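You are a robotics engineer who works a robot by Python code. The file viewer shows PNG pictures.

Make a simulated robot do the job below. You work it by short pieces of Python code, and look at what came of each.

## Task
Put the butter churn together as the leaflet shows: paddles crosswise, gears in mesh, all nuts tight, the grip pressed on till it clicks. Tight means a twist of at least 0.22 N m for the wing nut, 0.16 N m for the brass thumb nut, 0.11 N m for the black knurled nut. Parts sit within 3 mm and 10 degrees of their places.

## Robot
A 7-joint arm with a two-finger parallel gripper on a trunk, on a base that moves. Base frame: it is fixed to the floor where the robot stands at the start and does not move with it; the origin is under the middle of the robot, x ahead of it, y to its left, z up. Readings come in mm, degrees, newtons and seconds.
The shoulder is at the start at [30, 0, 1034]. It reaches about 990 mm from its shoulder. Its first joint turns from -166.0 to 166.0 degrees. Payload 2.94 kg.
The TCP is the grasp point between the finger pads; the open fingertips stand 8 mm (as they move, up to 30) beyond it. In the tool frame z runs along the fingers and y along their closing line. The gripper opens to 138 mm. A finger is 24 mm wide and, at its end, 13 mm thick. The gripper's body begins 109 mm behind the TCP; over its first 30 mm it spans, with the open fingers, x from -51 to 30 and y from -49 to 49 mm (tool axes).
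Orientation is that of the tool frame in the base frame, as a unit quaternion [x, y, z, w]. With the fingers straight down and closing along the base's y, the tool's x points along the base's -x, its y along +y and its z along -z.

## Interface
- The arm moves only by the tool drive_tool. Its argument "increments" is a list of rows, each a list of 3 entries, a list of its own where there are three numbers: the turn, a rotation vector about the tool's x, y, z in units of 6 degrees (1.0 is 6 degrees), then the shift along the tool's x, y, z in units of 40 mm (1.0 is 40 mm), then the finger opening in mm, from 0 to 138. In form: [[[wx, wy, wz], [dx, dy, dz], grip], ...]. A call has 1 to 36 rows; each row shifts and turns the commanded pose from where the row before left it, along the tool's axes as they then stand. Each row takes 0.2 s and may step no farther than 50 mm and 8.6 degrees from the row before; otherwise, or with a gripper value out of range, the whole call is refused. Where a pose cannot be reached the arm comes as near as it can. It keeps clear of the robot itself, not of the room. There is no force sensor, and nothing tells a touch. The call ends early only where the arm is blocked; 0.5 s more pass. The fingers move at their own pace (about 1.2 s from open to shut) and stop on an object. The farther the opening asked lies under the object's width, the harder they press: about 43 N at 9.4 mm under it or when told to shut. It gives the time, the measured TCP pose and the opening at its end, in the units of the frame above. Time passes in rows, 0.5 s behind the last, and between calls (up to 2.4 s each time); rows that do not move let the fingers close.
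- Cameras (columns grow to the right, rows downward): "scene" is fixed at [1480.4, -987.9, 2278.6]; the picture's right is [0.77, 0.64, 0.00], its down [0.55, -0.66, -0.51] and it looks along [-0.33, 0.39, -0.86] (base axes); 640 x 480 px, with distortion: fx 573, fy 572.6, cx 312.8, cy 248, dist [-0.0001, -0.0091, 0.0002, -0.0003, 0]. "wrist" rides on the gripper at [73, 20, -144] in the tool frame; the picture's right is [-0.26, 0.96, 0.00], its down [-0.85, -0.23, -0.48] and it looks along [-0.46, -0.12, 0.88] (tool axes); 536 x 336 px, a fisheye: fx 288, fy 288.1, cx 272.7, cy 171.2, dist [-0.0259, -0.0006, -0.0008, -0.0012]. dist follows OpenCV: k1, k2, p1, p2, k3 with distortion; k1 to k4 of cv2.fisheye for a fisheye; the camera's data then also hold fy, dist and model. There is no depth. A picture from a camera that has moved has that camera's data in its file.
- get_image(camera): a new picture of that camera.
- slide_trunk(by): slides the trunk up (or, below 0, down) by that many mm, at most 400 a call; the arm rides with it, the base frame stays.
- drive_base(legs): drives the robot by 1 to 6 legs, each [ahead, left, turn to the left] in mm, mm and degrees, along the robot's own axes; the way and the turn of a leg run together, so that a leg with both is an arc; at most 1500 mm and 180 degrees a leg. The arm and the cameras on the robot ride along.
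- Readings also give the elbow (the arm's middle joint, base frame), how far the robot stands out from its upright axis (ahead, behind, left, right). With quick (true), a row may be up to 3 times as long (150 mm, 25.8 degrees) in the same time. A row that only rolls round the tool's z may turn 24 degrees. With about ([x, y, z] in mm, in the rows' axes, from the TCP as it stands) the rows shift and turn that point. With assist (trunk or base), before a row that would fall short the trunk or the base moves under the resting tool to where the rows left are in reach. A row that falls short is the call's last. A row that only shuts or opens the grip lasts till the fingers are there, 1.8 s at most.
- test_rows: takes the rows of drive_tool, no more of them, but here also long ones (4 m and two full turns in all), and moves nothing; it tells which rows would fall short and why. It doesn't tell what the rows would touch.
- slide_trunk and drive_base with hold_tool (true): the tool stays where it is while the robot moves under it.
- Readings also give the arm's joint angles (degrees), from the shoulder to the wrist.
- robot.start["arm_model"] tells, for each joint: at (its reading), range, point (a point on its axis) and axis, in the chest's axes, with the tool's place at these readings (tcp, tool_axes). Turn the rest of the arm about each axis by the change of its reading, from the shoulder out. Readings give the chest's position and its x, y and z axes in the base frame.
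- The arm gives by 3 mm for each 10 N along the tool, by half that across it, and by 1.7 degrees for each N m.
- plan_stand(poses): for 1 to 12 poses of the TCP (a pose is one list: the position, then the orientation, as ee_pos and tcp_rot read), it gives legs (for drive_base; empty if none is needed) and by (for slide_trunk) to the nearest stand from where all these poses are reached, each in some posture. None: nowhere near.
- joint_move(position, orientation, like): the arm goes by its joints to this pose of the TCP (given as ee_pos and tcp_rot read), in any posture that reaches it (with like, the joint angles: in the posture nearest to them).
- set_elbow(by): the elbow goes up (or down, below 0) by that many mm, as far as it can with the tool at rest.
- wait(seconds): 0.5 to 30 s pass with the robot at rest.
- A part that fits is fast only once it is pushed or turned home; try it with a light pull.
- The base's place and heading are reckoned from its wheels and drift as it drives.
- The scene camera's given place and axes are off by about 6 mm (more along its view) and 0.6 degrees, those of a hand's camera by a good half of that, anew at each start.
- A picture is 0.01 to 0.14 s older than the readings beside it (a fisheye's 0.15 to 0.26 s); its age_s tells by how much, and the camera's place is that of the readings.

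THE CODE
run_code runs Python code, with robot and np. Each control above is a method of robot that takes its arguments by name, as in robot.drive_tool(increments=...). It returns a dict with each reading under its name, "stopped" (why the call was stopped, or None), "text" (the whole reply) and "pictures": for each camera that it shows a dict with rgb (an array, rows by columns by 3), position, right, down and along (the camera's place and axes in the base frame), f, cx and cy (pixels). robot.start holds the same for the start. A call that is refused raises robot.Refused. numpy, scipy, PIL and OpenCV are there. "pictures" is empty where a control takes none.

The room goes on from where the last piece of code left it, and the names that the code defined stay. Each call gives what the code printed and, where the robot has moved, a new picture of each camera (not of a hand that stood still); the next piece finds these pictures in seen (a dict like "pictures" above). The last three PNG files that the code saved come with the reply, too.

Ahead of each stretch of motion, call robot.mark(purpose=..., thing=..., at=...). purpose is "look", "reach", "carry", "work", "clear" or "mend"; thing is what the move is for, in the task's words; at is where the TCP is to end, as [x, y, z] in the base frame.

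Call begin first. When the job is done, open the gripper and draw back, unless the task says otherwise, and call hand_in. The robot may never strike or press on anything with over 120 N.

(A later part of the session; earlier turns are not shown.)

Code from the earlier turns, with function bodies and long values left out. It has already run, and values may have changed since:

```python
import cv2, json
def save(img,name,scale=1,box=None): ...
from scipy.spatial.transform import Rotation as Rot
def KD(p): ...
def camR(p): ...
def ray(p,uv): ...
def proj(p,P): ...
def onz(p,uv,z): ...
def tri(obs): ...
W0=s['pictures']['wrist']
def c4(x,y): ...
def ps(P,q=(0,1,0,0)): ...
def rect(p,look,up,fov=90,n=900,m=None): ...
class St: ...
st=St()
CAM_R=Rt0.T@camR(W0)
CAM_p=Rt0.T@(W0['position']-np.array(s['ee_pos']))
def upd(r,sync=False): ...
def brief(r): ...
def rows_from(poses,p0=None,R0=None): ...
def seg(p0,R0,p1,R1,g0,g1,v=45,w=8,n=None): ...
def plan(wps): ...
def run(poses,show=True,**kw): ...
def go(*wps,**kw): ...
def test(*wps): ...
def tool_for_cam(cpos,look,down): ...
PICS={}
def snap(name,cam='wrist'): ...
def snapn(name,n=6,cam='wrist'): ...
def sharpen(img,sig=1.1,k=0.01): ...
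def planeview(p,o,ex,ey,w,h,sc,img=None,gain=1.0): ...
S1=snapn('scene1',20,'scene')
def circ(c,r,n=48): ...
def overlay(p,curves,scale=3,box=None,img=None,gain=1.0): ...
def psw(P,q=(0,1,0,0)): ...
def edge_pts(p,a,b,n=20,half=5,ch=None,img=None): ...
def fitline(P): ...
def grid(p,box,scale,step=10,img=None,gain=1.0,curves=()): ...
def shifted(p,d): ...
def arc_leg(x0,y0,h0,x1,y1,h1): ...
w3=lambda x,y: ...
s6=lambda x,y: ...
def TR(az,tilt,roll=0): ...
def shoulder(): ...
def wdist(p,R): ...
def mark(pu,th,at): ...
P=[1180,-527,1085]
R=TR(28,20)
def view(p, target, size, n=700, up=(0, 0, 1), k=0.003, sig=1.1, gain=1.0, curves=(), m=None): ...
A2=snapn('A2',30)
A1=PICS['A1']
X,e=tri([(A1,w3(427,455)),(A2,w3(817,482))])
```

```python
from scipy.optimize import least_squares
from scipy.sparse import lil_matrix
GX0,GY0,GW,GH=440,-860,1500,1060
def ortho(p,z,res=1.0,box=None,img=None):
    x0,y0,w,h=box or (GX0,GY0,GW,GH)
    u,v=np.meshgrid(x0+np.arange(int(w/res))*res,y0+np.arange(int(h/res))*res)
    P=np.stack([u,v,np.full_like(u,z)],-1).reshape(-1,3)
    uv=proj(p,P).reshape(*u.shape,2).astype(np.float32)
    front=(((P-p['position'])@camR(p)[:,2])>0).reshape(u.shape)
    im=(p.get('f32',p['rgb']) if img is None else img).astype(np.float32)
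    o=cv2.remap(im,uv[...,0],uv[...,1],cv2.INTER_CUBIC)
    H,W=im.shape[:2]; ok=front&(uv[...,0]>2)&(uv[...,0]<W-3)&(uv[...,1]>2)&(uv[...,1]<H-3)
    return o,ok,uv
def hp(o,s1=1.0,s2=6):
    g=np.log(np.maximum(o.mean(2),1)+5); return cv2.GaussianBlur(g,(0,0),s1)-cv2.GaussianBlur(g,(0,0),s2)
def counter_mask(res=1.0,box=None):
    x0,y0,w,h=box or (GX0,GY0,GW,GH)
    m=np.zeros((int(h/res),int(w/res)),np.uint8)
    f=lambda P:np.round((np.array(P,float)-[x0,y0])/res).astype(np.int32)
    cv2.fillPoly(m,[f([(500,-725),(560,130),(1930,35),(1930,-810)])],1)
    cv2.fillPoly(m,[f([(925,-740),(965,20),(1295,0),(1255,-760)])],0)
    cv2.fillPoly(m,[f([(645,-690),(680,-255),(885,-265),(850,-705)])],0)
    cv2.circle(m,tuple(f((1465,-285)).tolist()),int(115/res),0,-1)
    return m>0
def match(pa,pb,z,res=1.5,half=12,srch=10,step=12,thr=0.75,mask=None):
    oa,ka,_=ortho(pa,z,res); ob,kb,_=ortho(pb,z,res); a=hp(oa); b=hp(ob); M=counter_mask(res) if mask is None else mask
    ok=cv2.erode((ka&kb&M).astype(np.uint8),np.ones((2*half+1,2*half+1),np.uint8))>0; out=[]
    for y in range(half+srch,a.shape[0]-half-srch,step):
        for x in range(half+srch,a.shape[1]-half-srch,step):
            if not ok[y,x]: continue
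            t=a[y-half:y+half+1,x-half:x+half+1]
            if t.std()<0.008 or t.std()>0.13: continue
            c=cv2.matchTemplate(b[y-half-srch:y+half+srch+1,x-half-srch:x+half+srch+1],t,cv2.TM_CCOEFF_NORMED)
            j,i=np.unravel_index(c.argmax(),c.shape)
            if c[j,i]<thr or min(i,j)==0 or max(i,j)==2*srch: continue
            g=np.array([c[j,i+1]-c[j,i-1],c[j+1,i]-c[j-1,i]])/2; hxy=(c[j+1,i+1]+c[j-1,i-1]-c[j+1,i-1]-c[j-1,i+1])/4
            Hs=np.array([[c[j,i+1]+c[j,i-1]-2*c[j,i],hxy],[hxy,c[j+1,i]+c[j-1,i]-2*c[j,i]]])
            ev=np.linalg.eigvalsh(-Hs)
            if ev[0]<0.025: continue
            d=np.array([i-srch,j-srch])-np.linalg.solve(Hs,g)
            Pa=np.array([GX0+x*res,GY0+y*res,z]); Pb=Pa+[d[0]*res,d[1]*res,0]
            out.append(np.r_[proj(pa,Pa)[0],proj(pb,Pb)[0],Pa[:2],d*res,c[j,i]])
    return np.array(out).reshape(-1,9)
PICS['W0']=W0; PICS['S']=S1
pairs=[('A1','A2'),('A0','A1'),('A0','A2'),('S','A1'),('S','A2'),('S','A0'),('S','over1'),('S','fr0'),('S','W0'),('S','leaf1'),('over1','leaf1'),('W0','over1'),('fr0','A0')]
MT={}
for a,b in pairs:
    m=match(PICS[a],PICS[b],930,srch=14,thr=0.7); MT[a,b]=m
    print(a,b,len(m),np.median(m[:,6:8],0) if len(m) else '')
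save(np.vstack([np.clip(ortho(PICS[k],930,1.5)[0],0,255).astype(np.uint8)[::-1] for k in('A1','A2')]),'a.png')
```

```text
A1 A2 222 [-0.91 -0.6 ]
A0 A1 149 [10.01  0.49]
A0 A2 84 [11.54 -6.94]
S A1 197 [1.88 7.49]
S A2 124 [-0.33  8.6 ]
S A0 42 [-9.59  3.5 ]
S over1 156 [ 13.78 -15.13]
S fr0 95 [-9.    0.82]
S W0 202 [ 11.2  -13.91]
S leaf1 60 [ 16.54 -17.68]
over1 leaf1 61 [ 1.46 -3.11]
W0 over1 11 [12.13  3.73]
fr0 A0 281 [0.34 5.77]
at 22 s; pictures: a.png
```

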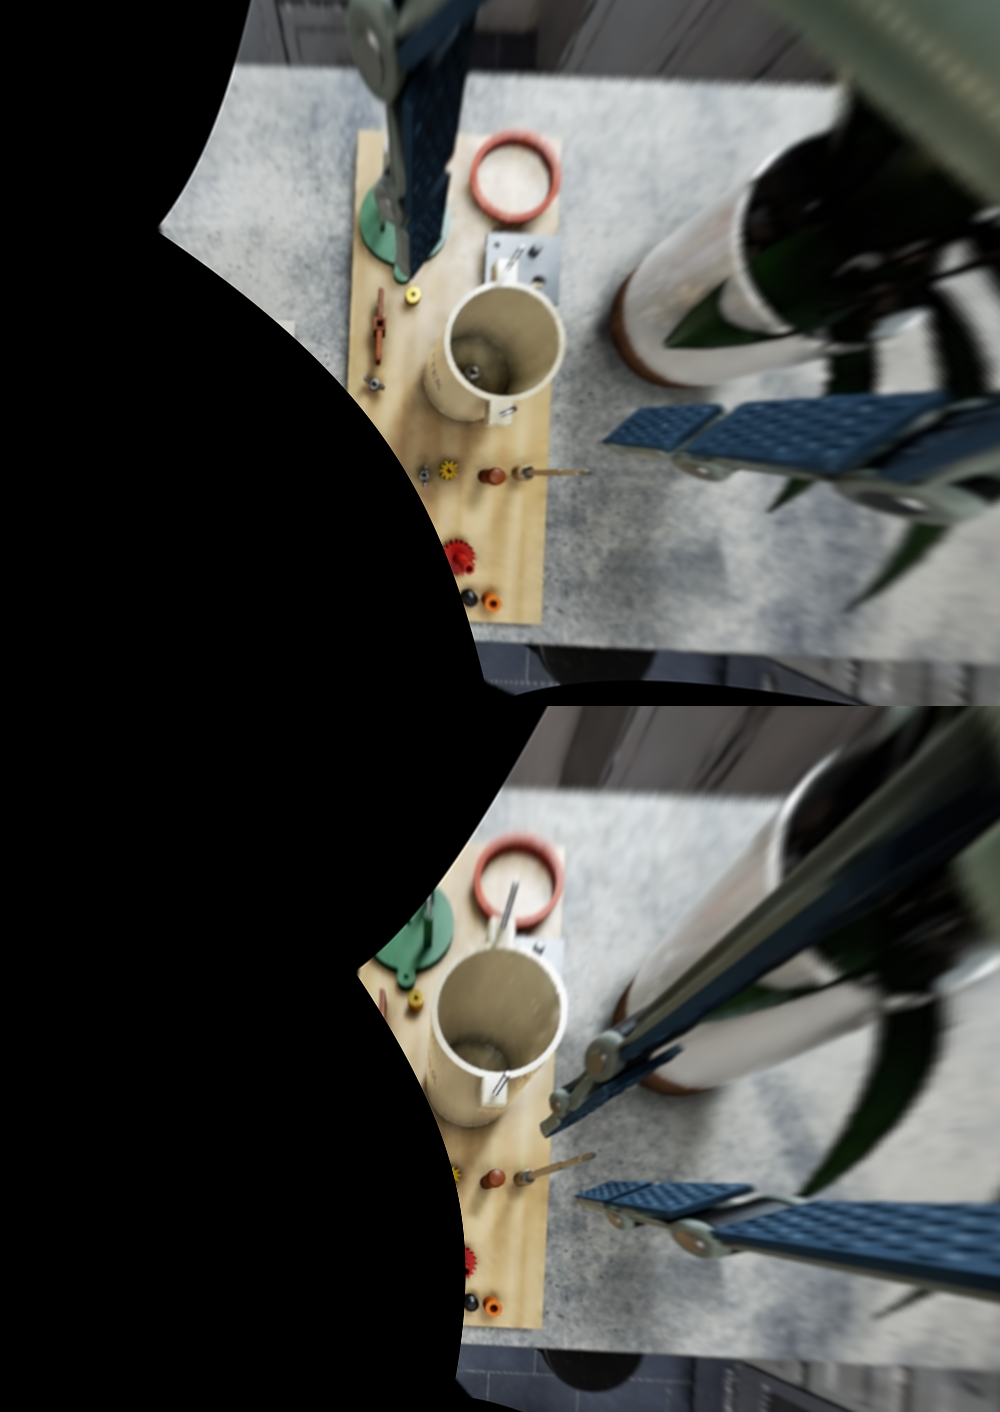

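```python
STAND={'W0':0,'leaf1':1,'over1':1,'fr0':2,'A0':3,'A1':3,'A2':3}
def withpose(p,pos,R):
    q={k:v for k,v in p.items()}; q['position']=np.array(pos,float); q['right'],q['down'],q['along']=R[:,0],R[:,1],R[:,2]; return q
def camrays(p,uv):
    return ray(p,uv)@camR(p)
class BA:
    def __init__(s,names,MT,ref,pts=(),he0=None):
        s.names=names; s.ref=ref; s.st=sorted({STAND[n] for n in names if n!='S'}-{ref})
        s.ix={}; n=0
        def add(k,m):
            nonlocal n; s.ix[k]=slice(n,n+m); n+=m
        add('he',6); add('z',3); add('f',1)
        for k in names: add(k,6)
        for k in s.st: add(('st',k),3)
        s.x=np.zeros(n); s.x[s.ix['z']]=[930,0,0]
        s.M=[]
        for (a,b),m in MT.items():
            if a in names and b in names and len(m)>4:
                Ws=[]
                P=np.c_[m[:,4:6],np.full(len(m),930.)]; C=np.zeros((len(m),2,2))
                for k in (a,b):
                    J=np.stack([(proj(PICS[k],P+e)-proj(PICS[k],P)) for e in ([1,0,0],[0,1,0])],2); Ji=np.linalg.inv(J)
                    C+=Ji@Ji.transpose(0,2,1)*0.3**2
                W=np.linalg.cholesky(np.linalg.inv(C)).transpose(0,2,1)
                s.M.append((a,b,camrays(PICS[a],m[:,0:2]),camrays(PICS[b],m[:,2:4]),W))
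        s.pts=[[(k,camrays(PICS[k],uv)[0]) for k,uv in o] for o in pts]
    def pose(s,k,x=None):
        x=s.x if x is None else x; p=PICS[k]; R=camR(p); t=np.array(p['position'],float); d=x[s.ix[k]]
        if k!='S':
            h=x[s.ix['he']]; t=t+R@h[3:]; R=R@Rot.from_rotvec(np.radians(h[:3])).as_matrix()
        t=t+d[3:]; R=Rot.from_rotvec(np.radians(d[:3])).as_matrix()@R
        if k!='S' and STAND[k]!=s.ref:
            o=x[s.ix[('st',STAND[k])]]; Z=Rot.from_euler('z',o[2],degrees=True).as_matrix(); c=np.array([1100,-400,0.])
            t=c+Z@(t-c)+[o[0],o[1],0]; R=Z@R
        return t,R
    def res(s,x,detail=False):
        po={k:s.pose(k,x) for k in s.names}; z,ax,ay=x[s.ix['z']]; out=[]
        nrm=np.array([-np.radians(ax),-np.radians(ay),1]); c0=np.array([1100,-400,z])
        def hit(k,d):
            t,R=po[k]; d=d@R.T; return (t+d*(((c0-t)@nrm)/(d@nrm))[:,None])[:,:2]
        for a,b,da,db,W in s.M:
            e=np.einsum('nij,nj->ni',W,hit(a,da)-hit(b,db)); q=(e**2).sum(1)+1e-12
            if detail: print(a,b,len(e),'med',np.median(np.sqrt(q)).round(2))
            out.append((e*np.sqrt(np.log1p(q/2)*2/q)[:,None]).ravel()*0.6)
        for o in s.pts:
            A=np.zeros((3,3)); b=np.zeros(3); ds=[]
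            for k,d in o:
                t,R=po[k]; dd=R@d; w=(1/np.linalg.norm(t-c0)*PICS[k]['f'])**2; M=(np.eye(3)-np.outer(dd,dd))*w; A+=M; b+=M@t; ds.append((k,t,dd))
            X=np.linalg.solve(A,b)
            e=np.concatenate([np.cross(dd,(X-t)/np.linalg.norm(X-t))*PICS[k]['f']/0.4 for k,t,dd in ds]); out.append(e)
            if detail: print(X,np.abs(e).max().round(1))
        out.append(x[s.ix['he']]/np.r_[[0.35]*3,[3.5]*3]); out.append(x[s.ix['z']][1:]/0.03); out.append(x[s.ix['f']])
        for k in s.names: out.append(x[s.ix[k]]/(np.r_[[0.6]*3,[10]*3] if k=='S' else np.r_[[0.06]*3,[0.5]*3]))
        for k in s.st: out.append(x[s.ix[('st',k)]]/[30,30,2])
        return np.concatenate(out)
    def solve(s):
        r=least_squares(s.res,s.x,x_scale='jac',max_nfev=60); s.x=r.x; s.sd=np.sqrt(np.diag(np.linalg.inv(r.jac.T@r.jac)))
        s.res(s.x,True)
        for k,v in s.ix.items(): print(k,s.x[v],'+-',s.sd[v])
    def cam(s,k): return withpose(PICS[k],*s.pose(k))
ba=BA(['S','W0','leaf1','over1','fr0','A0','A1','A2'],MT,3); ba.solve()
```

```text
A1 A2 222 med 0.31
A0 A1 149 med 0.52
A0 A2 84 med 0.63
S A1 197 med 0.41
S A2 124 med 0.52
S A0 42 med 0.47
S over1 156 med 0.5
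S fr0 95 med 0.49
S W0 202 med 0.34
S leaf1 60 med 0.41
over1 leaf1 61 med 0.5
W0 over1 11 med 0.5
fr0 A0 281 med 0.31
he [ 0.1   0.06 -0.38 -2.34  6.04 -8.46] +- [0.05 0.12 0.1  1.26 1.91 1.9 ]
z [927.     0.02  -0.01] +- [2.73 0.03 0.03]
f [0.] +- [1.]
S [-0.02 -0.94  1.12 -0.1   6.34 -3.94] +- [0.11 0.08 0.16 2.48 3.35 4.38]
W0 [ 0.01 -0.03  0.   -0.    0.   -0.09] +- [0.06 0.05 0.06 0.5  0.5  0.45]
leaf1 [-0.09  0.15  0.07 -0.79 -0.04 -0.81] +- [0.05 0.05 0.05 0.45 0.46 0.46]
over1 [ 0.03 -0.03 -0.07  0.79  0.04 -0.49] +- [0.05 0.04 0.05 0.45 0.46 0.45]
fr0 [ 0.07 -0.06 -0.   -0.    0.    0.32] +- [0.04 0.04 0.06 0.5  0.5  0.37]
A0 [ 0.12 -0.01 -0.07 -0.25 -0.25  0.67] +- [0.04 0.04 0.04 0.48 0.48 0.39]
A1 [-0.01  0.16 -0.13  1.2   0.23 -1.09] +- [0.04 0.04 0.04 0.4  0.4  0.32]
A2 [-0.02 -0.03  0.18 -0.95 -0.    1.5 ] +- [0.04 0.04 0.04 0.45 0.44 0.41]
('st', 0) [-1.05  2.11  0.95] +- [2.97 2.76 0.12]
('st', 1) [0.02 0.63 1.  ] +- [2.15 1.54 0.09]
('st', 2) [-0.8   2.64 -0.11] +- [1.03 1.03 0.08]
at 22 s; pictures: none, as the robot has not moved
```

```python
def shp(p,k=0.003): 
    key=('sh',k,1.1)
    if key not in p: p[key]=sharpen(p['f32'],1.1,k)
    return p[key]
def toolcam(h):
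    return withpose(W0,CAM_p+CAM_R@h[3:],CAM_R@Rot.from_rotvec(np.radians(h[:3])).as_matrix())
def padcurve(g,zt,sg,L=45,w=12):
    c=np.array([[w,sg*g/2,zt-L],[w,sg*g/2,zt],[-w,sg*g/2,zt],[-w,sg*g/2,zt-L]],float)
    return np.vstack([np.linspace(c[i],c[i+1],6) for i in range(3)])
h=ba.x[ba.ix['he']]
ims=[]
for p,g,zt,boxes in ((PICS['leaf1'],138,8,((100,160,190,270),(375,105,465,215))),(A2,50,27,((185,130,275,240),(285,110,375,220)))):
    row=[]
    for sg,bx in zip((-1,1),boxes):
        tc=toolcam(h); tc0=toolcam(h*0)
        im=grid(tc,bx,7,10,img=shp(p),gain=1.6,curves=[(padcurve(g,zt,sg),(255,0,0))])
        im2=overlay(tc0,[(padcurve(g,zt,sg),(0,255,0))],7,bx,img=np.zeros_like(p['rgb']))
        row.append(np.maximum(im,im2))
    ims.append(np.hstack(row))
save(ims[0],'a.png'); save(ims[1],'b.png')
```

```text
at 22 s; pictures: a.png, b.png
```

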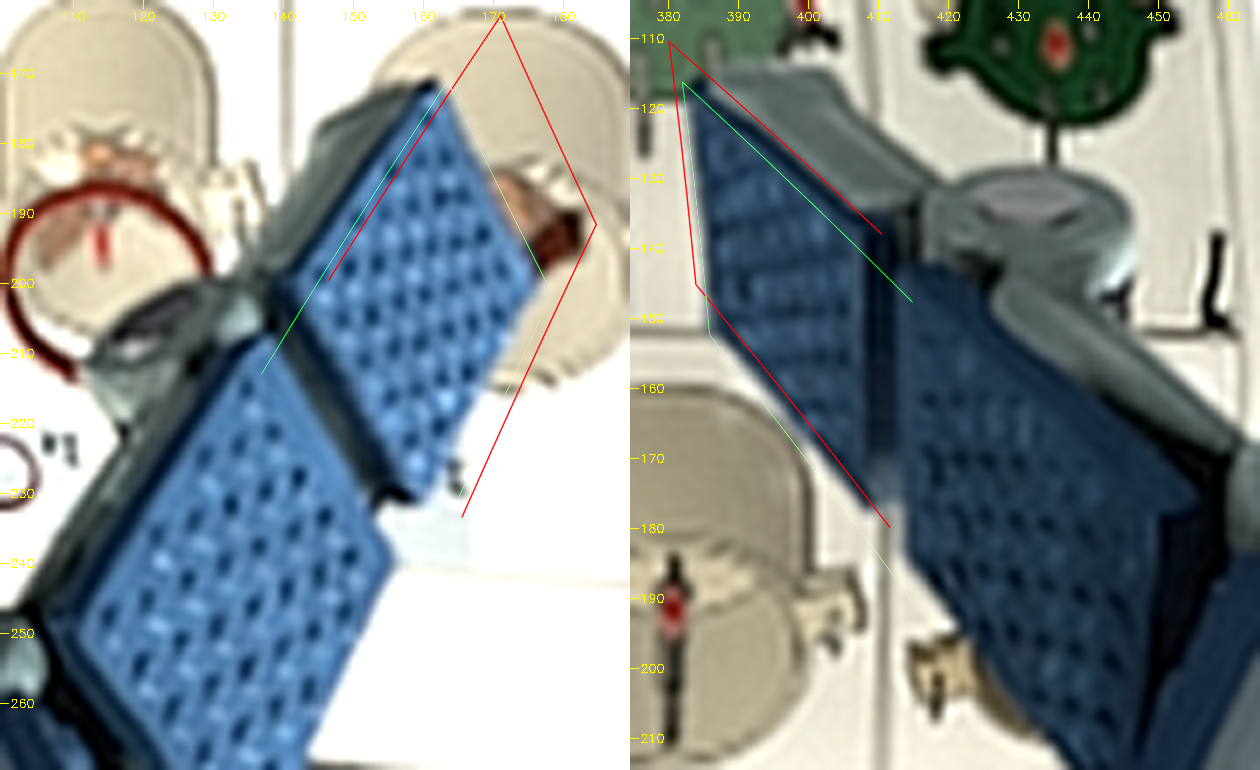

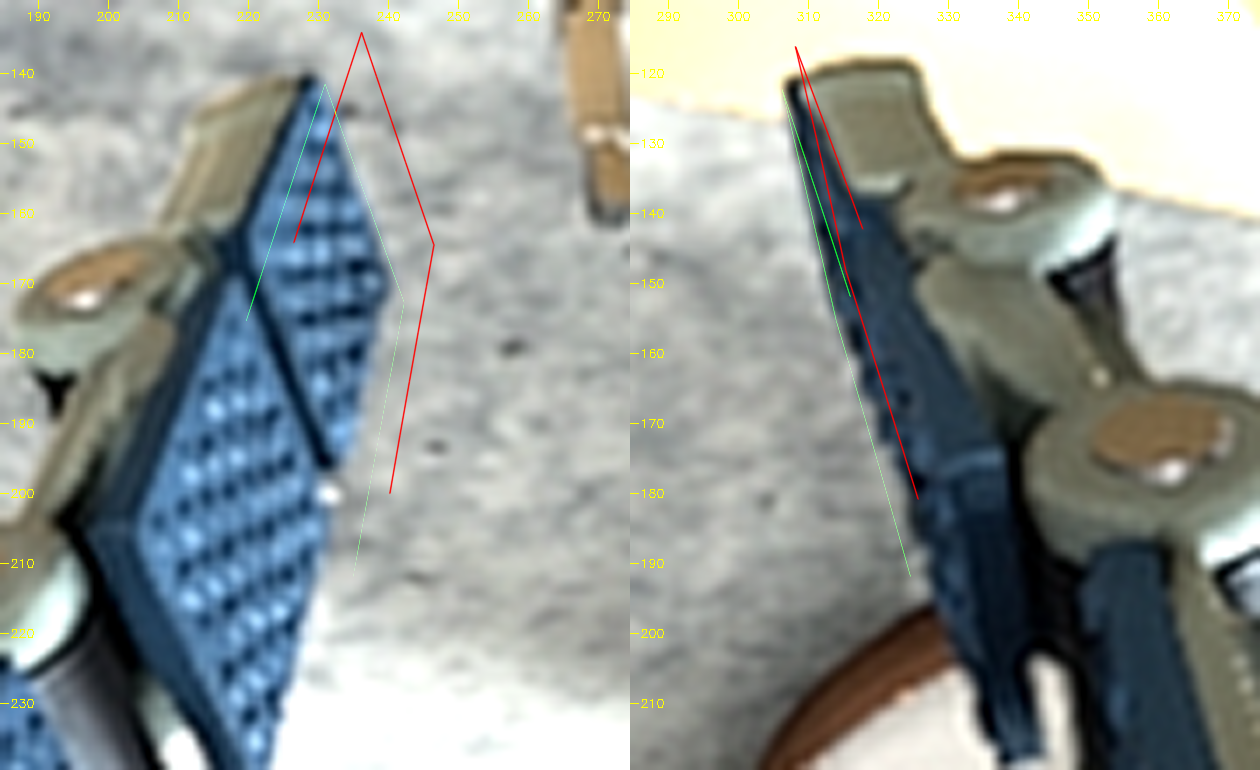

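```python
FC=[(138,-1,1,0,(162.3,171.5)),(138,-1,-1,0,(177,199.5)),(138,1,1,0,(383,117)),(138,1,-1,0,(386.5,153)),
    (138,-1,1,1,(140.5,202)),(138,-1,-1,1,(160.5,231)),(138,1,1,1,(408,141.5)),(138,1,-1,1,(408.5,178)),
    (50,-1,1,0,(230,141.5)),(50,-1,-1,0,(240.5,171)),(50,-1,1,1,(220,165)),(50,-1,-1,1,(233.5,196.5)),(50,1,1,0,(307,121.5))]
def fres(h,e):
    tc=toolcam(h); zt={138:8+e[0],50:27+e[1]}; out=[]
    for g,sy,sx,lo,uv in FC:
        out.append((proj(tc,[sx*(12+e[2]),sy*(g/2+e[3]),zt[g]-lo*(35+e[4])])[0]-uv)/0.6)
    return np.r_[np.concatenate(out),e/np.array([0.6,10,0.5,0.3,10])]
f=lambda x:np.r_[fres(x[:6],x[6:]),x[:6]/np.r_[[0.35]*3,[3.5]*3]]
r_=least_squares(f,np.zeros(11)); print(r_.x,np.sqrt(np.diag(np.linalg.inv(r_.jac.T@r_.jac)))); print(r_.fun)
class BA2(BA):
    def __init__(s,*a,sig=(0.15,1.0),**k):
        super().__init__(*a,**k); n=len(s.x); s.ix['fe']=slice(n,n+5); s.x=np.r_[s.x,np.zeros(5)]; s.sig=sig
    def res(s,x,detail=False):
        o=super().res(x,detail); n=6*len(s.names)+3*len(s.st); i=len(o)-n
        for k in s.names:
            if k!='S': o[i:i+6]*=np.r_[[0.06/s.sig[0]]*3,[0.5/s.sig[1]]*3]
            i+=6
        return np.r_[o,fres(x[s.ix['he']],x[s.ix['fe']])]
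ba=BA2(['S','W0','leaf1','over1','fr0','A0','A1','A2'],MT,3,sig=(0.3,2)); ba.solve()
```

```text
[-0.08 -0.36 -0.5   1.71 -0.09  1.34 -0.04  1.72 -0.92  0.61 -1.05] [0.26 0.26 0.1  0.84 0.83 0.89 0.59 0.79 0.12 0.22 0.44]
[-0.78 -0.24 -2.4   0.1   0.92  1.01  0.78 -2.71  2.24 -1.07 -1.57  2.11 -2.06 -2.05 -0.52  2.18  0.08 -0.62 -0.26 -1.63  2.15  0.01  1.11  1.99
 -0.07  0.92 -0.07  0.17 -1.85  2.04 -0.1  -0.24 -1.03 -1.43  0.49 -0.03  0.38]
A1 A2 222 med 0.28
A0 A1 149 med 0.38
A0 A2 84 med 0.55
S A1 197 med 0.33
S A2 124 med 0.48
S A0 42 med 0.39
S over1 156 med 0.46
S fr0 95 med 0.46
S W0 202 med 0.32
S leaf1 60 med 0.39
over1 leaf1 61 med 0.44
W0 over1 11 med 0.4
fr0 A0 281 med 0.29
he [ 0.02 -0.06 -0.41  0.75  0.28  0.88] +- [0.11 0.15 0.08 0.49 0.47 0.85]
z [914.16   0.01  -0.  ] +- [2.57 0.03 0.03]
f [0.] +- [1.]
S [-0.09 -0.83  0.87  3.49  8.64 -7.91] +- [0.12 0.08 0.19 3.74 3.84 5.51]
W0 [ 0.06 -0.2   0.02 -0.03  0.03 -0.45] +- [0.16 0.15 0.29 2.   2.   1.23]
leaf1 [-0.03  0.34  0.07 -0.83 -0.81 -0.38] +- [0.18 0.18 0.22 1.58 1.63 1.67]
over1 [ 0.13 -0.1  -0.04  0.79  0.83 -2.79] +- [0.11 0.14 0.22 1.58 1.63 1.44]
fr0 [ 0.14  0.12 -0.   -0.01  0.    1.21] +- [0.12 0.1  0.3  2.   2.   1.04]
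A0 [ 0.18  0.21 -0.18 -0.08 -1.22  2.14] +- [0.12 0.1  0.16 1.56 1.48 1.04]
A1 [ 0.11  0.39 -0.28  2.45  0.9  -0.52] +- [0.11 0.11 0.16 1.21 1.23 0.94]
A2 [ 0.12  0.16  0.05 -2.44 -0.06  1.11] +- [0.11 0.12 0.16 1.34 1.31 1.2 ]
('st', 0) [-7.8   5.92  0.64] +- [4.36 5.2  0.35]
('st', 1) [-8.8   4.19  0.71] +- [3.06 3.1  0.28]
('st', 2) [-1.23  0.12 -0.2 ] +- [3.02 3.32 0.34]
fe [-0.12  1.77 -0.91  0.7  -0.9 ] +- [0.59 0.77 0.11 0.22 0.4 ]
at 22 s; pictures: none, as the robot has not moved
```

```python
def fe_rays(uv,I):
    x=(uv[:,0]-272.7-I[1])/(288.0*(1+I[0]/100)); y=(uv[:,1]-171.2-I[2])/(288.1*(1+I[0]/100)); D=np.array(W0['dist'])+[I[3]/100,0,0,0]
    td=np.hypot(x,y); t=td.copy()
    for _ in range(8): t=td/(1+D[0]*t**2+D[1]*t**4+D[2]*t**6+D[3]*t**8)
    s_=np.sin(t)/np.maximum(td,1e-9); return np.stack([x*s_,y*s_,np.cos(t)],1)
def withI(p,I):
    q=dict(p); q['f']=288.0*(1+I[0]/100); q['fy']=288.1*(1+I[0]/100); q['cx']=272.7+I[1]; q['cy']=171.2+I[2]; q['dist']=np.array(W0['dist'])+[I[3]/100,0,0,0]; return q
def fres2(h,e,I):
    tc=withI(toolcam(h),I); zt={138:8+e[0],50:27+e[1]}; out=[]
    for g,sy,sx,lo,uv in FC:
        out.append((proj(tc,[sx*(12+e[2]),sy*(g/2+e[3]),zt[g]-lo*(35+e[4])])[0]-uv)/1.0)
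    return np.r_[np.concatenate(out),e/np.array([0.6,10,1,0.5,10])]
class BA3(BA):
    def __init__(s,names,MT,ref,sig=(0.15,1.0),isig=(1,2,2,1),**k):
        super().__init__(names,MT,ref,**k); n=len(s.x); s.ix['fe']=slice(n,n+5); s.ix['I']=slice(n+5,n+9); s.x=np.r_[s.x,np.zeros(9)]; s.sig=sig; s.isig=isig
        s.uv=[(MT[a,b][:,0:2],MT[a,b][:,2:4]) for a,b,*_ in s.M]; s.I=np.zeros(4)
    def res(s,x,detail=False):
        I=x[s.ix['I']]
        if (I!=s.I).any():
            s.I=I.copy(); s.M=[(a,b,da if a=='S' else fe_rays(u[0],I),db if b=='S' else fe_rays(u[1],I),W) for (a,b,da,db,W),u in zip(s.M,s.uv)]
        o=super().res(x,detail); n=6*len(s.names)+3*len(s.st); i=len(o)-n
        for k in s.names:
            if k!='S': o[i:i+6]*=np.r_[[0.06/s.sig[0]]*3,[0.5/s.sig[1]]*3]
            i+=6
        o=np.r_[o,fres2(x[s.ix['he']],x[s.ix['fe']],I),I/np.array(s.isig)]
        if detail: print('cost',(o**2).sum())
        return o
    def cam(s,k): 
        q=withpose(PICS[k],*s.pose(k)); return q if k=='S' else withI(q,s.x[s.ix['I']])
ba=BA3(['S','W0','leaf1','over1','fr0','A0','A1','A2'],MT,3,sig=(0.1,0.7)); ba.solve()
```

```text
A1 A2 222 med 0.31
A0 A1 149 med 0.41
A0 A2 84 med 0.6
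S A1 197 med 0.37
S A2 124 med 0.49
S A0 42 med 0.42
S over1 156 med 0.48
S fr0 95 med 0.41
S W0 202 med 0.33
S leaf1 60 med 0.4
over1 leaf1 61 med 0.5
W0 over1 11 med 0.42
fr0 A0 281 med 0.31
cost 275.40613959626216
he [-0.    0.06 -0.37  0.37  0.71 -1.59] +- [0.09 0.14 0.08 0.37 0.43 1.16]
z [915.8    0.01  -0.01] +- [1.67 0.03 0.03]
f [0.] +- [1.]
S [-0.1  -0.93  1.07  2.61 10.05 -7.35] +- [0.12 0.08 0.13 2.45 3.02 3.98]
W0 [ 0.03 -0.14  0.   -0.    0.    0.3 ] +- [0.08 0.08 0.1  0.7  0.7  0.59]
leaf1 [-0.12  0.2   0.07 -0.76 -0.21 -0.81] +- [0.08 0.08 0.08 0.62 0.64 0.64]
over1 [ 0.06 -0.02 -0.07  0.76  0.21 -0.76] +- [0.06 0.06 0.08 0.62 0.64 0.62]
fr0 [ 0.08 -0.09 -0.   -0.    0.    0.28] +- [0.06 0.06 0.1  0.7  0.7  0.5 ]
A0 [ 0.1  -0.05 -0.12 -0.35 -0.81  0.69] +- [0.06 0.06 0.07 0.64 0.63 0.52]
A1 [ 0.02  0.18 -0.15  2.18  0.88 -0.84] +- [0.05 0.06 0.06 0.48 0.5  0.42]
A2 [ 0.03  0.02  0.19 -1.83 -0.12  1.18] +- [0.05 0.06 0.07 0.55 0.56 0.53]
('st', 0) [-5.25  4.63  0.9 ] +- [2.42 2.7  0.15]
('st', 1) [-6.47  2.98  0.96] +- [1.75 1.62 0.12]
('st', 2) [-0.86  0.85 -0.14] +- [1.31 1.39 0.13]
fe [-0.39  1.9  -0.83  1.14 -0.32] +- [0.59 0.99 0.19 0.33 0.63]
I [ 0.32  0.12  0.39 -0.13] +- [0.17 0.59 0.47 0.06]
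at 22 s; pictures: none, as the robot has not moved
```

```python
cA0,cA1,cA2,cS=[ba.cam(k) for k in('A0','A1','A2','S')]
for nm,o in dict(tip=[(1,w3(427,455)),(2,w3(817,482)),(3,s6(867,940))],orange=[(1,w3(181,87)),(2,w3(266,118)),(3,s6(457,1306))],nut2=[(1,w3(1120,333)),(2,w3(1495,117)),(3,s6(931,415))],stud1=[(1,w3(671,383)),(2,w3(1183,294)),(3,s6(808,699))],bush=[(1,w3(833,349)),(3,s6(916,680))],bD=[(1,w3(112,191)),(2,w3(224,285))]).items():
    print(nm,*tri([([cA0,cA1,cA2,cS][i],uv) for i,uv in o]), '| raw',tri([([PICS['A0'],A1,A2,S1][i],uv) for i,uv in o])[0])
print(cA2['position'],A2['position'])
```

```text
tip [1220.56 -509.59 1039.44] [array([-0.5,  0.4]), array([ 0.7, -0.7]), array([-0. ,  0.1])] | raw [1207.49 -512.87 1052.43]
orange [1175.92 -700.69  941.47] [array([ 0.2, -0.1]), array([-0. ,  0.5]), array([-0.2, -0. ])] | raw [1164.51 -696.05  955.39]
nut2 [1058.5  -250.91  939.46] [array([-0.1,  0.2]), array([ 0.2, -0.3]), array([0.1, 0.1])] | raw [1055.71 -255.64  950.05]
stud1 [1138.44 -446.18 1048.17] [array([0. , 0.5]), array([-2. , -0.9]), array([ 0.1, -0.5])] | raw [1129.84 -452.48 1062.88]
bush [1141.51 -368.11  952.67] [array([0., 0.]), array([-0.,  0.])] | raw [1131.21 -375.4   974.56]
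bD [1267.68 -748.85  909.62] [array([ 0.2, -0. ]), array([-0.3,  0.2])] | raw [1292.12 -772.22  872.72]
[1064.23 -563.07 1199.5 ] [1066.8 -563.  1196.7]
at 22 s; pictures: none, as the robot has not moved
```

```python
R=TR(3,22); G=np.array([1221.5,-509.6,1011]); P=G-12.5*R.as_matrix()[:,2]; print(P,wdist(P,R))
mark('reach','shaft',P)
st.p=st.p+(st.mp-st.p)*0.5
CMD={}
if test(dict(p=P,R=R,g=26)):
    go(dict(p=P,R=R,g=26,v=25,w=7))
    p=snapn('A3',12); p['cmd']=(st.p.copy(),st.R); STAND['A3']=3
    save(grid(p,(0,0,536,336),3,20,img=shp(p,0.005)),'a.png')
```

```text
[1216.82 -509.85 1022.59] 657.2610153408712
every row is in reach
t 23.4 pos [1218.0, -509.9, 1023.6] err [ 1.2 -0.1  1. ] rot err [ 0.09 -0.15 -0.42] gap 25.8 J [38.6, 59.6, -18.4, 56.7, 6.6, 45.7, 27.0] base [553.2, -890.1, 78.9] stop None
at 23 s; pictures: scene, wrist, a.png
```

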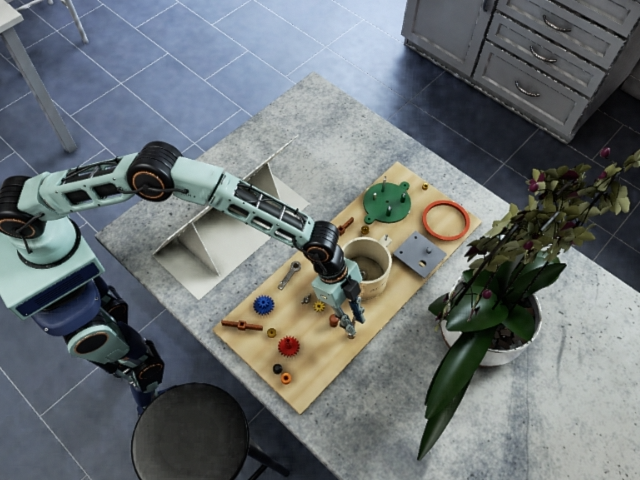

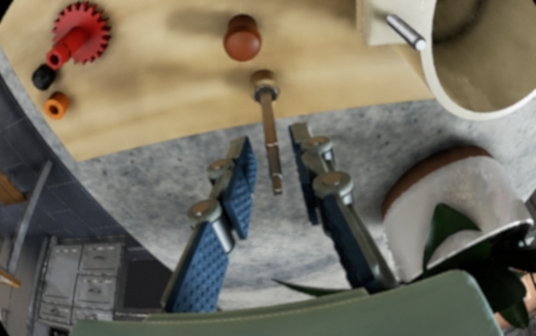

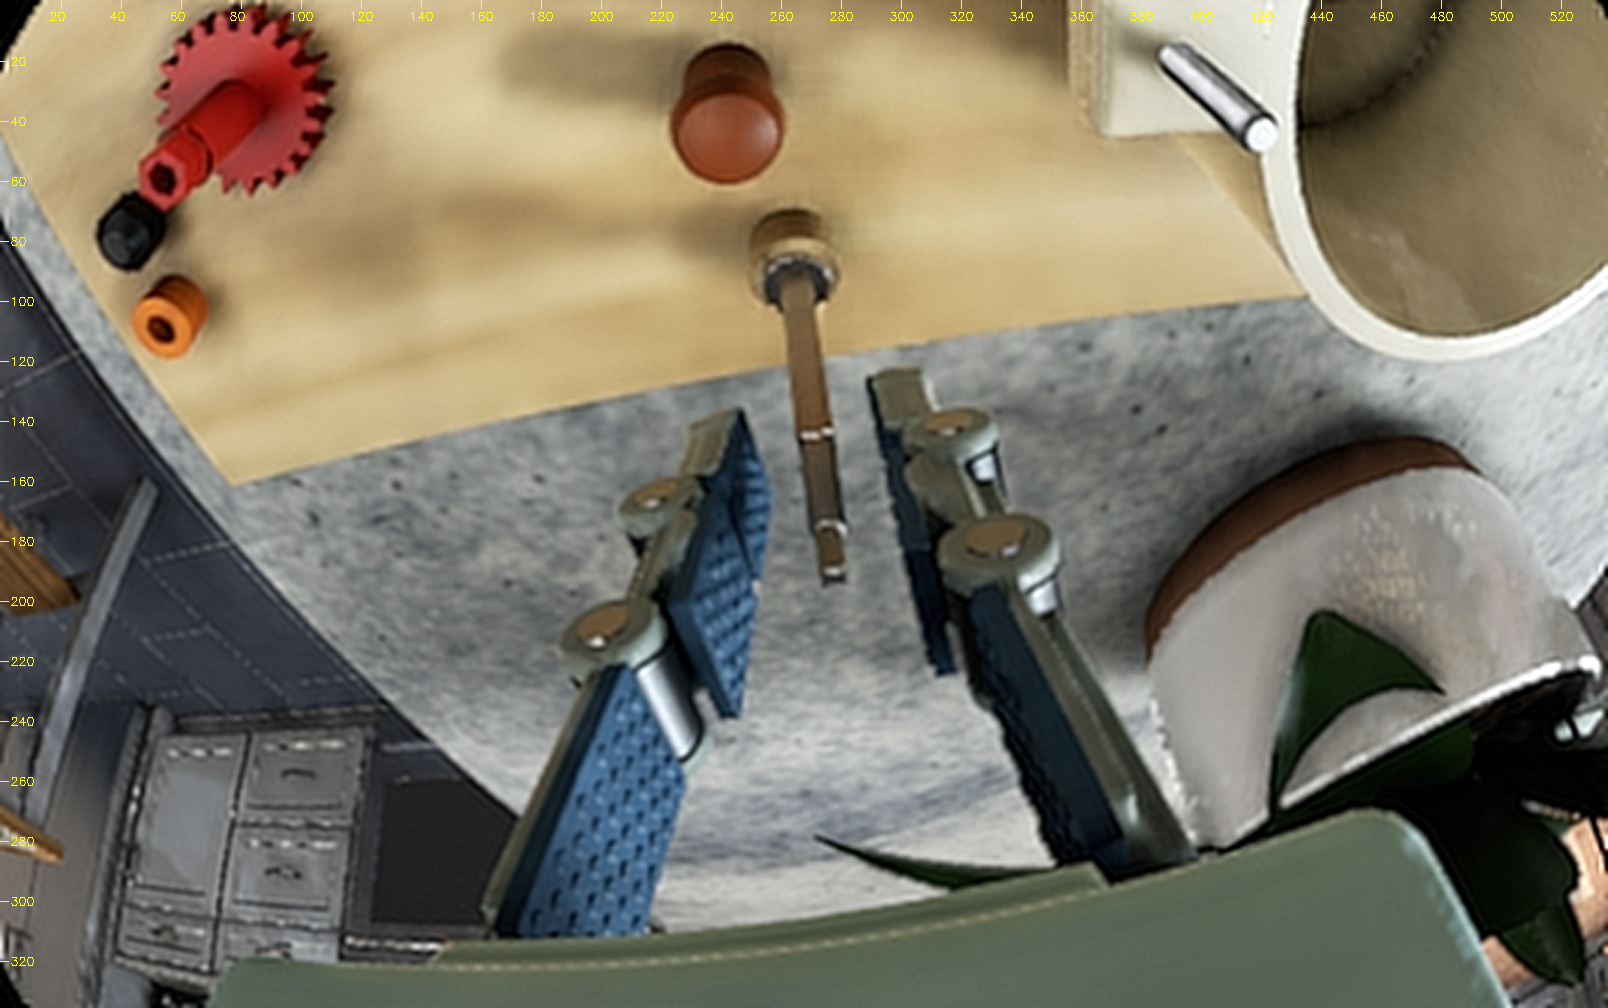

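```python
def addmatches(k,others,z=916,cams=None):
    for o in others:
        ca=ba.cam(o) if o in ba.names else PICS[o]
        cb=ba.cam(k) if k in ba.names else PICS[k]
        m=match(ca,cb,z,res=1.25 if o!='S' else 1.5,srch=10,thr=0.75); MT[o,k]=m; print(o,k,len(m),np.median(m[:,6:8],0) if len(m) else '')
for a,b in list(MT): addmatches(b,[a])
addmatches('A3',['A2','A1','S'])
PTS=[[('A1',w3(181,87)),('A2',w3(266,118)),('S',s6(457,1306)),('A3',w3(161,327))],
     [('A1',w3(1120,333)),('A2',w3(1495,117)),('S',s6(931,415))],
     [('A1',w3(427,456)),('A2',w3(817,481)),('S',s6(867,940)),('A3',w3(833,578))],
     [('A1',w3(289,52)),('A3',w3(163,178)),('S',s6(470,1083))],
     [('A1',w3(112,191)),('A2',w3(224,285)),('A3',w3(232,486))]]
ba=BA3(['S','W0','over1','fr0','A0','A1','A2','A3'],MT,3,sig=(0.1,0.8),isig=(0.05,0.3,0.3,0.01),pts=PTS); ba.solve()
```

```text
A1 A2 313 [-0.02  0.05]
A0 A1 177 [ 0.09 -0.04]
A0 A2 67 [ 0.13 -0.22]
S A1 323 [ 0.05 -0.3 ]
S A2 132 [-0.17  0.05]
S A0 267 [ 0.9  -1.04]
S over1 134 [-0.32 -0.06]
S fr0 274 [ 0.4 -0.3]
S W0 209 [-0.3   0.07]
S leaf1 67 [-0.25 -0.34]
over1 leaf1 96 [-0.02 -0.12]
W0 over1 14 [0.47 0.07]
fr0 A0 310 [0.02 0.08]
A2 A3 115 [-7.26  1.11]
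A1 A3 200 [-6.58 -0.05]
S A3 85 [-6.58  0.45]
A1 A2 313 med 0.28
A0 A1 177 med 0.42
A0 A2 67 med 0.5
S A1 323 med 0.24
S A2 132 med 0.28
S A0 267 med 0.29
S over1 134 med 0.49
S fr0 274 med 0.33
S W0 209 med 0.23
W0 over1 14 med 0.55
fr0 A0 310 med 0.31
A2 A3 115 med 0.32
A1 A3 200 med 0.36
S A3 85 med 0.43
[1175.35 -700.93  938.93] 1.2
[1060.42 -248.72  937.35] 0.7
[1221.13 -509.85 1038.67] 1.5
[1125.93 -636.68  972.1 ] 0.5
[1253.74 -737.08  927.01] 0.5
cost 343.7126091401158
he [-0.07  0.01 -0.31  0.55  0.21  0.19] +- [0.06 0.1  0.08 0.34 0.41 0.97]
z [913.63   0.02   0.  ] +- [1.42 0.03 0.03]
f [-0.] +- [1.]
S [-0.32 -0.92  0.77  2.52 11.29 -0.74] +- [0.07 0.06 0.12 1.88 2.07 2.84]
W0 [ 0.03 -0.07  0.   -0.01  0.   -0.26] +- [0.08 0.07 0.1  0.8  0.8  0.62]
over1 [-0.02  0.07  0.   -0.    0.   -1.17] +- [0.07 0.07 0.1  0.8  0.8  0.68]
fr0 [ 0.1  -0.03 -0.   -0.   -0.    0.47] +- [0.05 0.06 0.1  0.8  0.8  0.53]
A0 [ 0.16  0.03 -0.22 -0.28 -0.97  1.32] +- [0.05 0.05 0.06 0.69 0.68 0.53]
A1 [ 0.04  0.26 -0.34  2.33  1.1  -1.14] +- [0.05 0.05 0.05 0.47 0.47 0.39]
A2 [ 0.01  0.13 -0.03 -1.94  0.2   0.84] +- [0.05 0.05 0.05 0.48 0.5  0.47]
A3 [-0.28 -0.05  0.53 -0.11 -0.41 -0.04] +- [0.05 0.05 0.05 0.52 0.57 0.55]
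('st', 0) [-8.45  5.83  0.52] +- [2.01 2.49 0.13]
('st', 1) [-6.53  4.14  0.62] +- [1.73 1.83 0.13]
('st', 2) [-1.18 -0.19 -0.25] +- [1.35 1.39 0.12]
fe [-0.26  1.72 -0.89  0.85 -0.73] +- [0.58 0.98 0.19 0.3  0.61]
I [-0.    0.08  0.09 -0.01] +- [0.04 0.2  0.18 0.01]
at 23 s; pictures: none, as the robot has not moved
```

```python
HE=ba.x[ba.ix['he']].copy(); INTR=ba.x[ba.ix['I']].copy()
def tool_of(c,he=None):
    tc=toolcam(HE if he is None else he); R=camR(c)@camR(tc).T
    return c['position']-R@tc['position'], Rot.from_matrix(R)
def cam_of(p,R,pic=None):
    tc=toolcam(HE); return withI(withpose(pic or W0,np.array(p)+R.apply(tc['position']),R.as_matrix()@camR(tc)),INTR)
def azt(R):
    M=R.as_matrix(); y=M[:,1]; z=M[:,2]; az=np.arctan2(-y[0],y[1]); return np.round([np.degrees(az),np.degrees(np.arctan2(z[0]*np.cos(az)+z[1]*np.sin(az),-z[2])),np.degrees(np.arcsin(y[2]))],2)
for k in ('A0','A1','A2','A3'):
    tp,tR=tool_of(ba.cam(k)); print(k,tp,azt(tR),'read',PICS[k]['tcp'],azt(PICS[k]['tR']),PICS[k]['J'])
c3=ba.cam('A3'); tp,tR=tool_of(c3)
ax=np.array([[1221.1,-509.85,z] for z in (927,945,1005,1038.7)])
print(tR.inv().apply(ax-tp))
RED,GRN,CYA,YEL,MAG=(255,0,0),(0,255,0),(0,255,255),(255,255,0),(255,0,255)
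def sq(c,a,ang): 
    t=np.radians(ang+45+90*np.arange(5)); return np.array(c,float)+a/np.sqrt(2)*np.c_[np.cos(t),np.sin(t),0*t]
def shaftc(x,y,z0,ang): return [(circ([x,y,927],8.5),GRN),(circ([x,y,945],8.5),GRN),(circ([x,y,z0-90],6.5),CYA),(sq([x,y,z0-90],7,ang),RED),(sq([x,y,z0-33],7,ang),RED),(circ([x,y,z0-12],3.5),RED),(sq([x,y,z0],4.5,ang),RED)]
cv=shaftc(1221.1,-509.85,1039,0)
save(np.hstack([view(ba.cam(k),[1221,-510,988],42,480,m=1150,curves=cv) for k in ('A3','A2','A1')]),'a.png')
```

```text
A0 [ 780.25 -392.63 1342.44] [87.64 30.9  -7.85] read [ 781.  -391.9 1340.9] [87.91 30.88 -7.92] [35.1, -0.9, 16.6, 99.9, 10.1, 50.8, -33.8]
A1 [1076.09 -440.93 1162.72] [49.87 14.59  0.41] read [1073.6 -440.3 1163.8] [50.17 14.85  0.28] [41.7, 38.9, 0.7, 67.4, 3.4, 59.4, -13.8]
A2 [1179.23 -524.68 1086.87] [27.87 20.12  0.07] read [1181.2 -525.  1086.1] [27.89 20.32  0.06] [47.0, 46.0, -6.2, 69.3, 6.1, 44.7, -3.1]
A3 [1217.36 -510.8  1023.48] [ 3.26 22.06 -0.22] read [1218.  -509.9 1023.6] [ 2.58 22.15  0.08] [38.6, 59.6, -18.4, 56.7, 6.6, 45.7, 27.0]
[[ 32.73   1.1   90.84]
 [ 25.96   1.03  74.16]
 [  3.43   0.8   18.55]
 [ -9.23   0.68 -12.68]]
at 23 s; pictures: a.png
```

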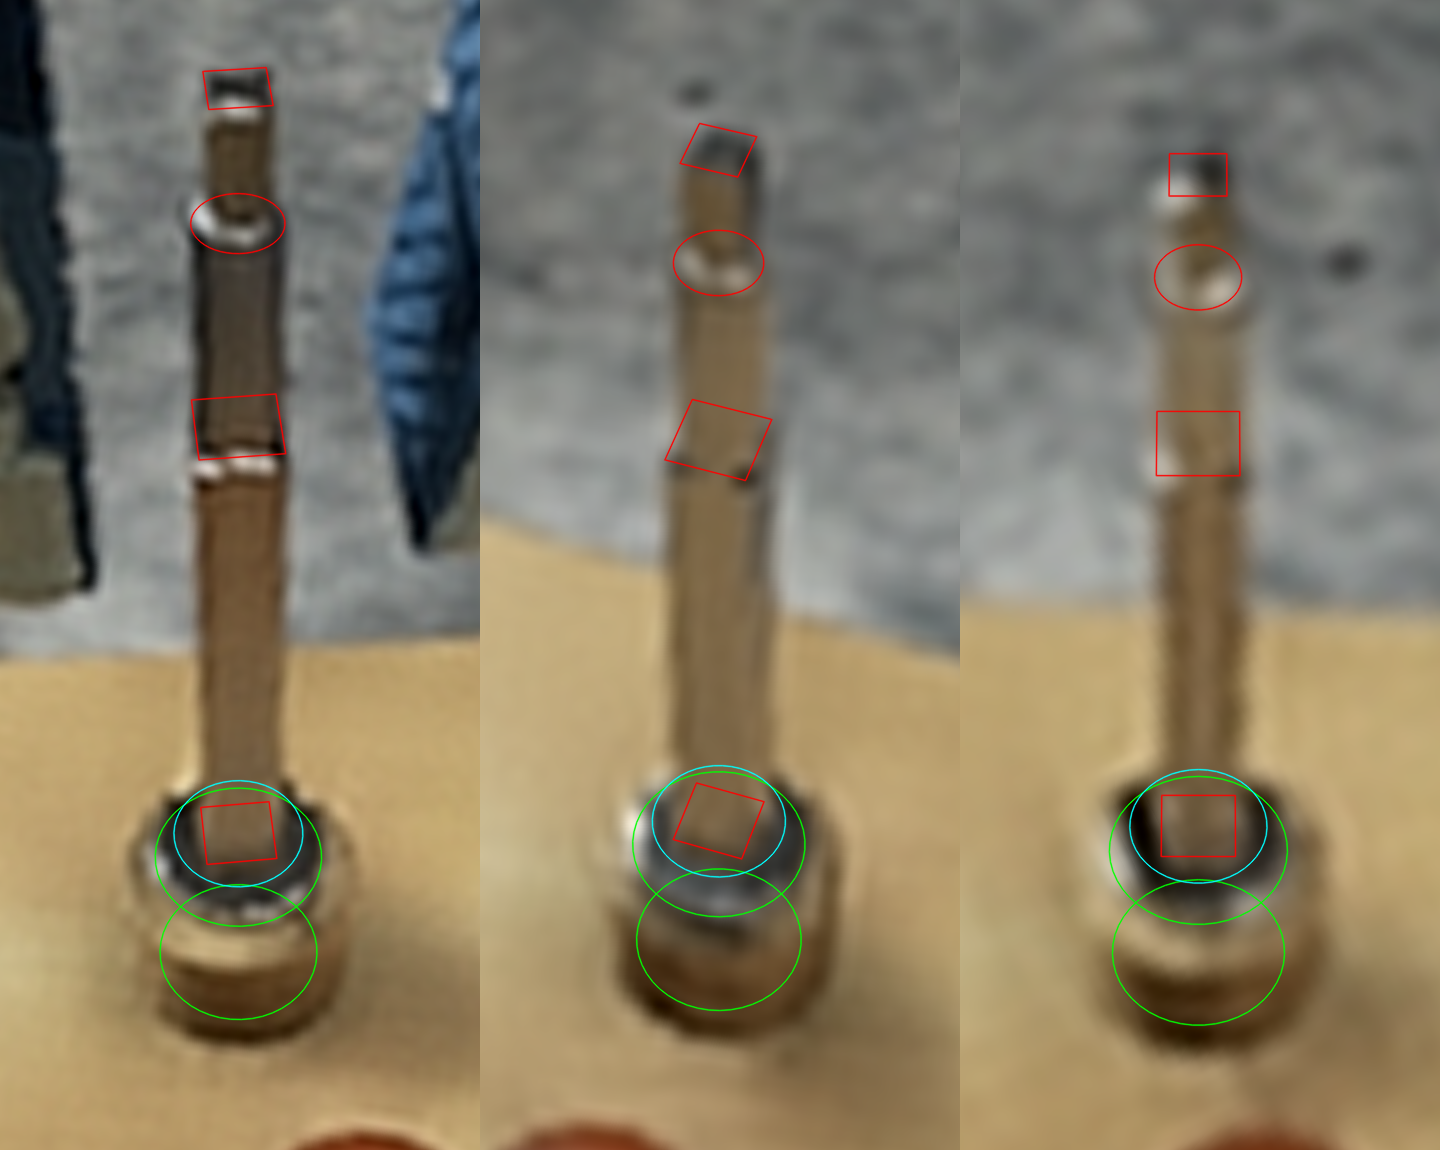

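```python
def grip(g,show=True):
    return run([(st.p,st.R,g)],show)
P=st.p+st.R.apply([0,0.8,0])
run([(P,st.R,12),(P,st.R,0)])
p=snapn('A4',6); STAND['A4']=3; p['cmd']=(st.p.copy(),st.R)
mark('carry','shaft',st.p+[0,0,118])
P0=st.p.copy()
go(dict(p=P0+[0,0,24],v=12),dict(p=P0+[0,0,118],v=35))
p=snapn('A5',12); STAND['A5']=3; p['cmd']=(st.p.copy(),st.R)
save(np.hstack([grid(PICS[k],(200,40,340,230),5,20,img=shp(PICS[k],0.005)) for k in('A4','A5')]),'a.png')
```

```text
t 24.3 pos [1216.3, -509.2, 1023.4] err [-0.5 -0.2  0.8] rot err [ 0.09 -0.15 -0.42] gap 8.4 J [38.6, 59.7, -18.4, 56.5, 6.6, 45.8, 27.0] base [553.2, -890.1, 78.9] stop None
t 26.0 pos [1217.5, -514.2, 1141.6] err [ 0.7 -5.2  1. ] rot err [ 0.09 -0.15 -0.42] gap 8.4 J [39.4, 52.9, -19.1, 49.4, 6.0, 59.3, 25.7] base [553.2, -890.1, 78.9] stop None
at 26 s; pictures: scene, wrist, a.png
```

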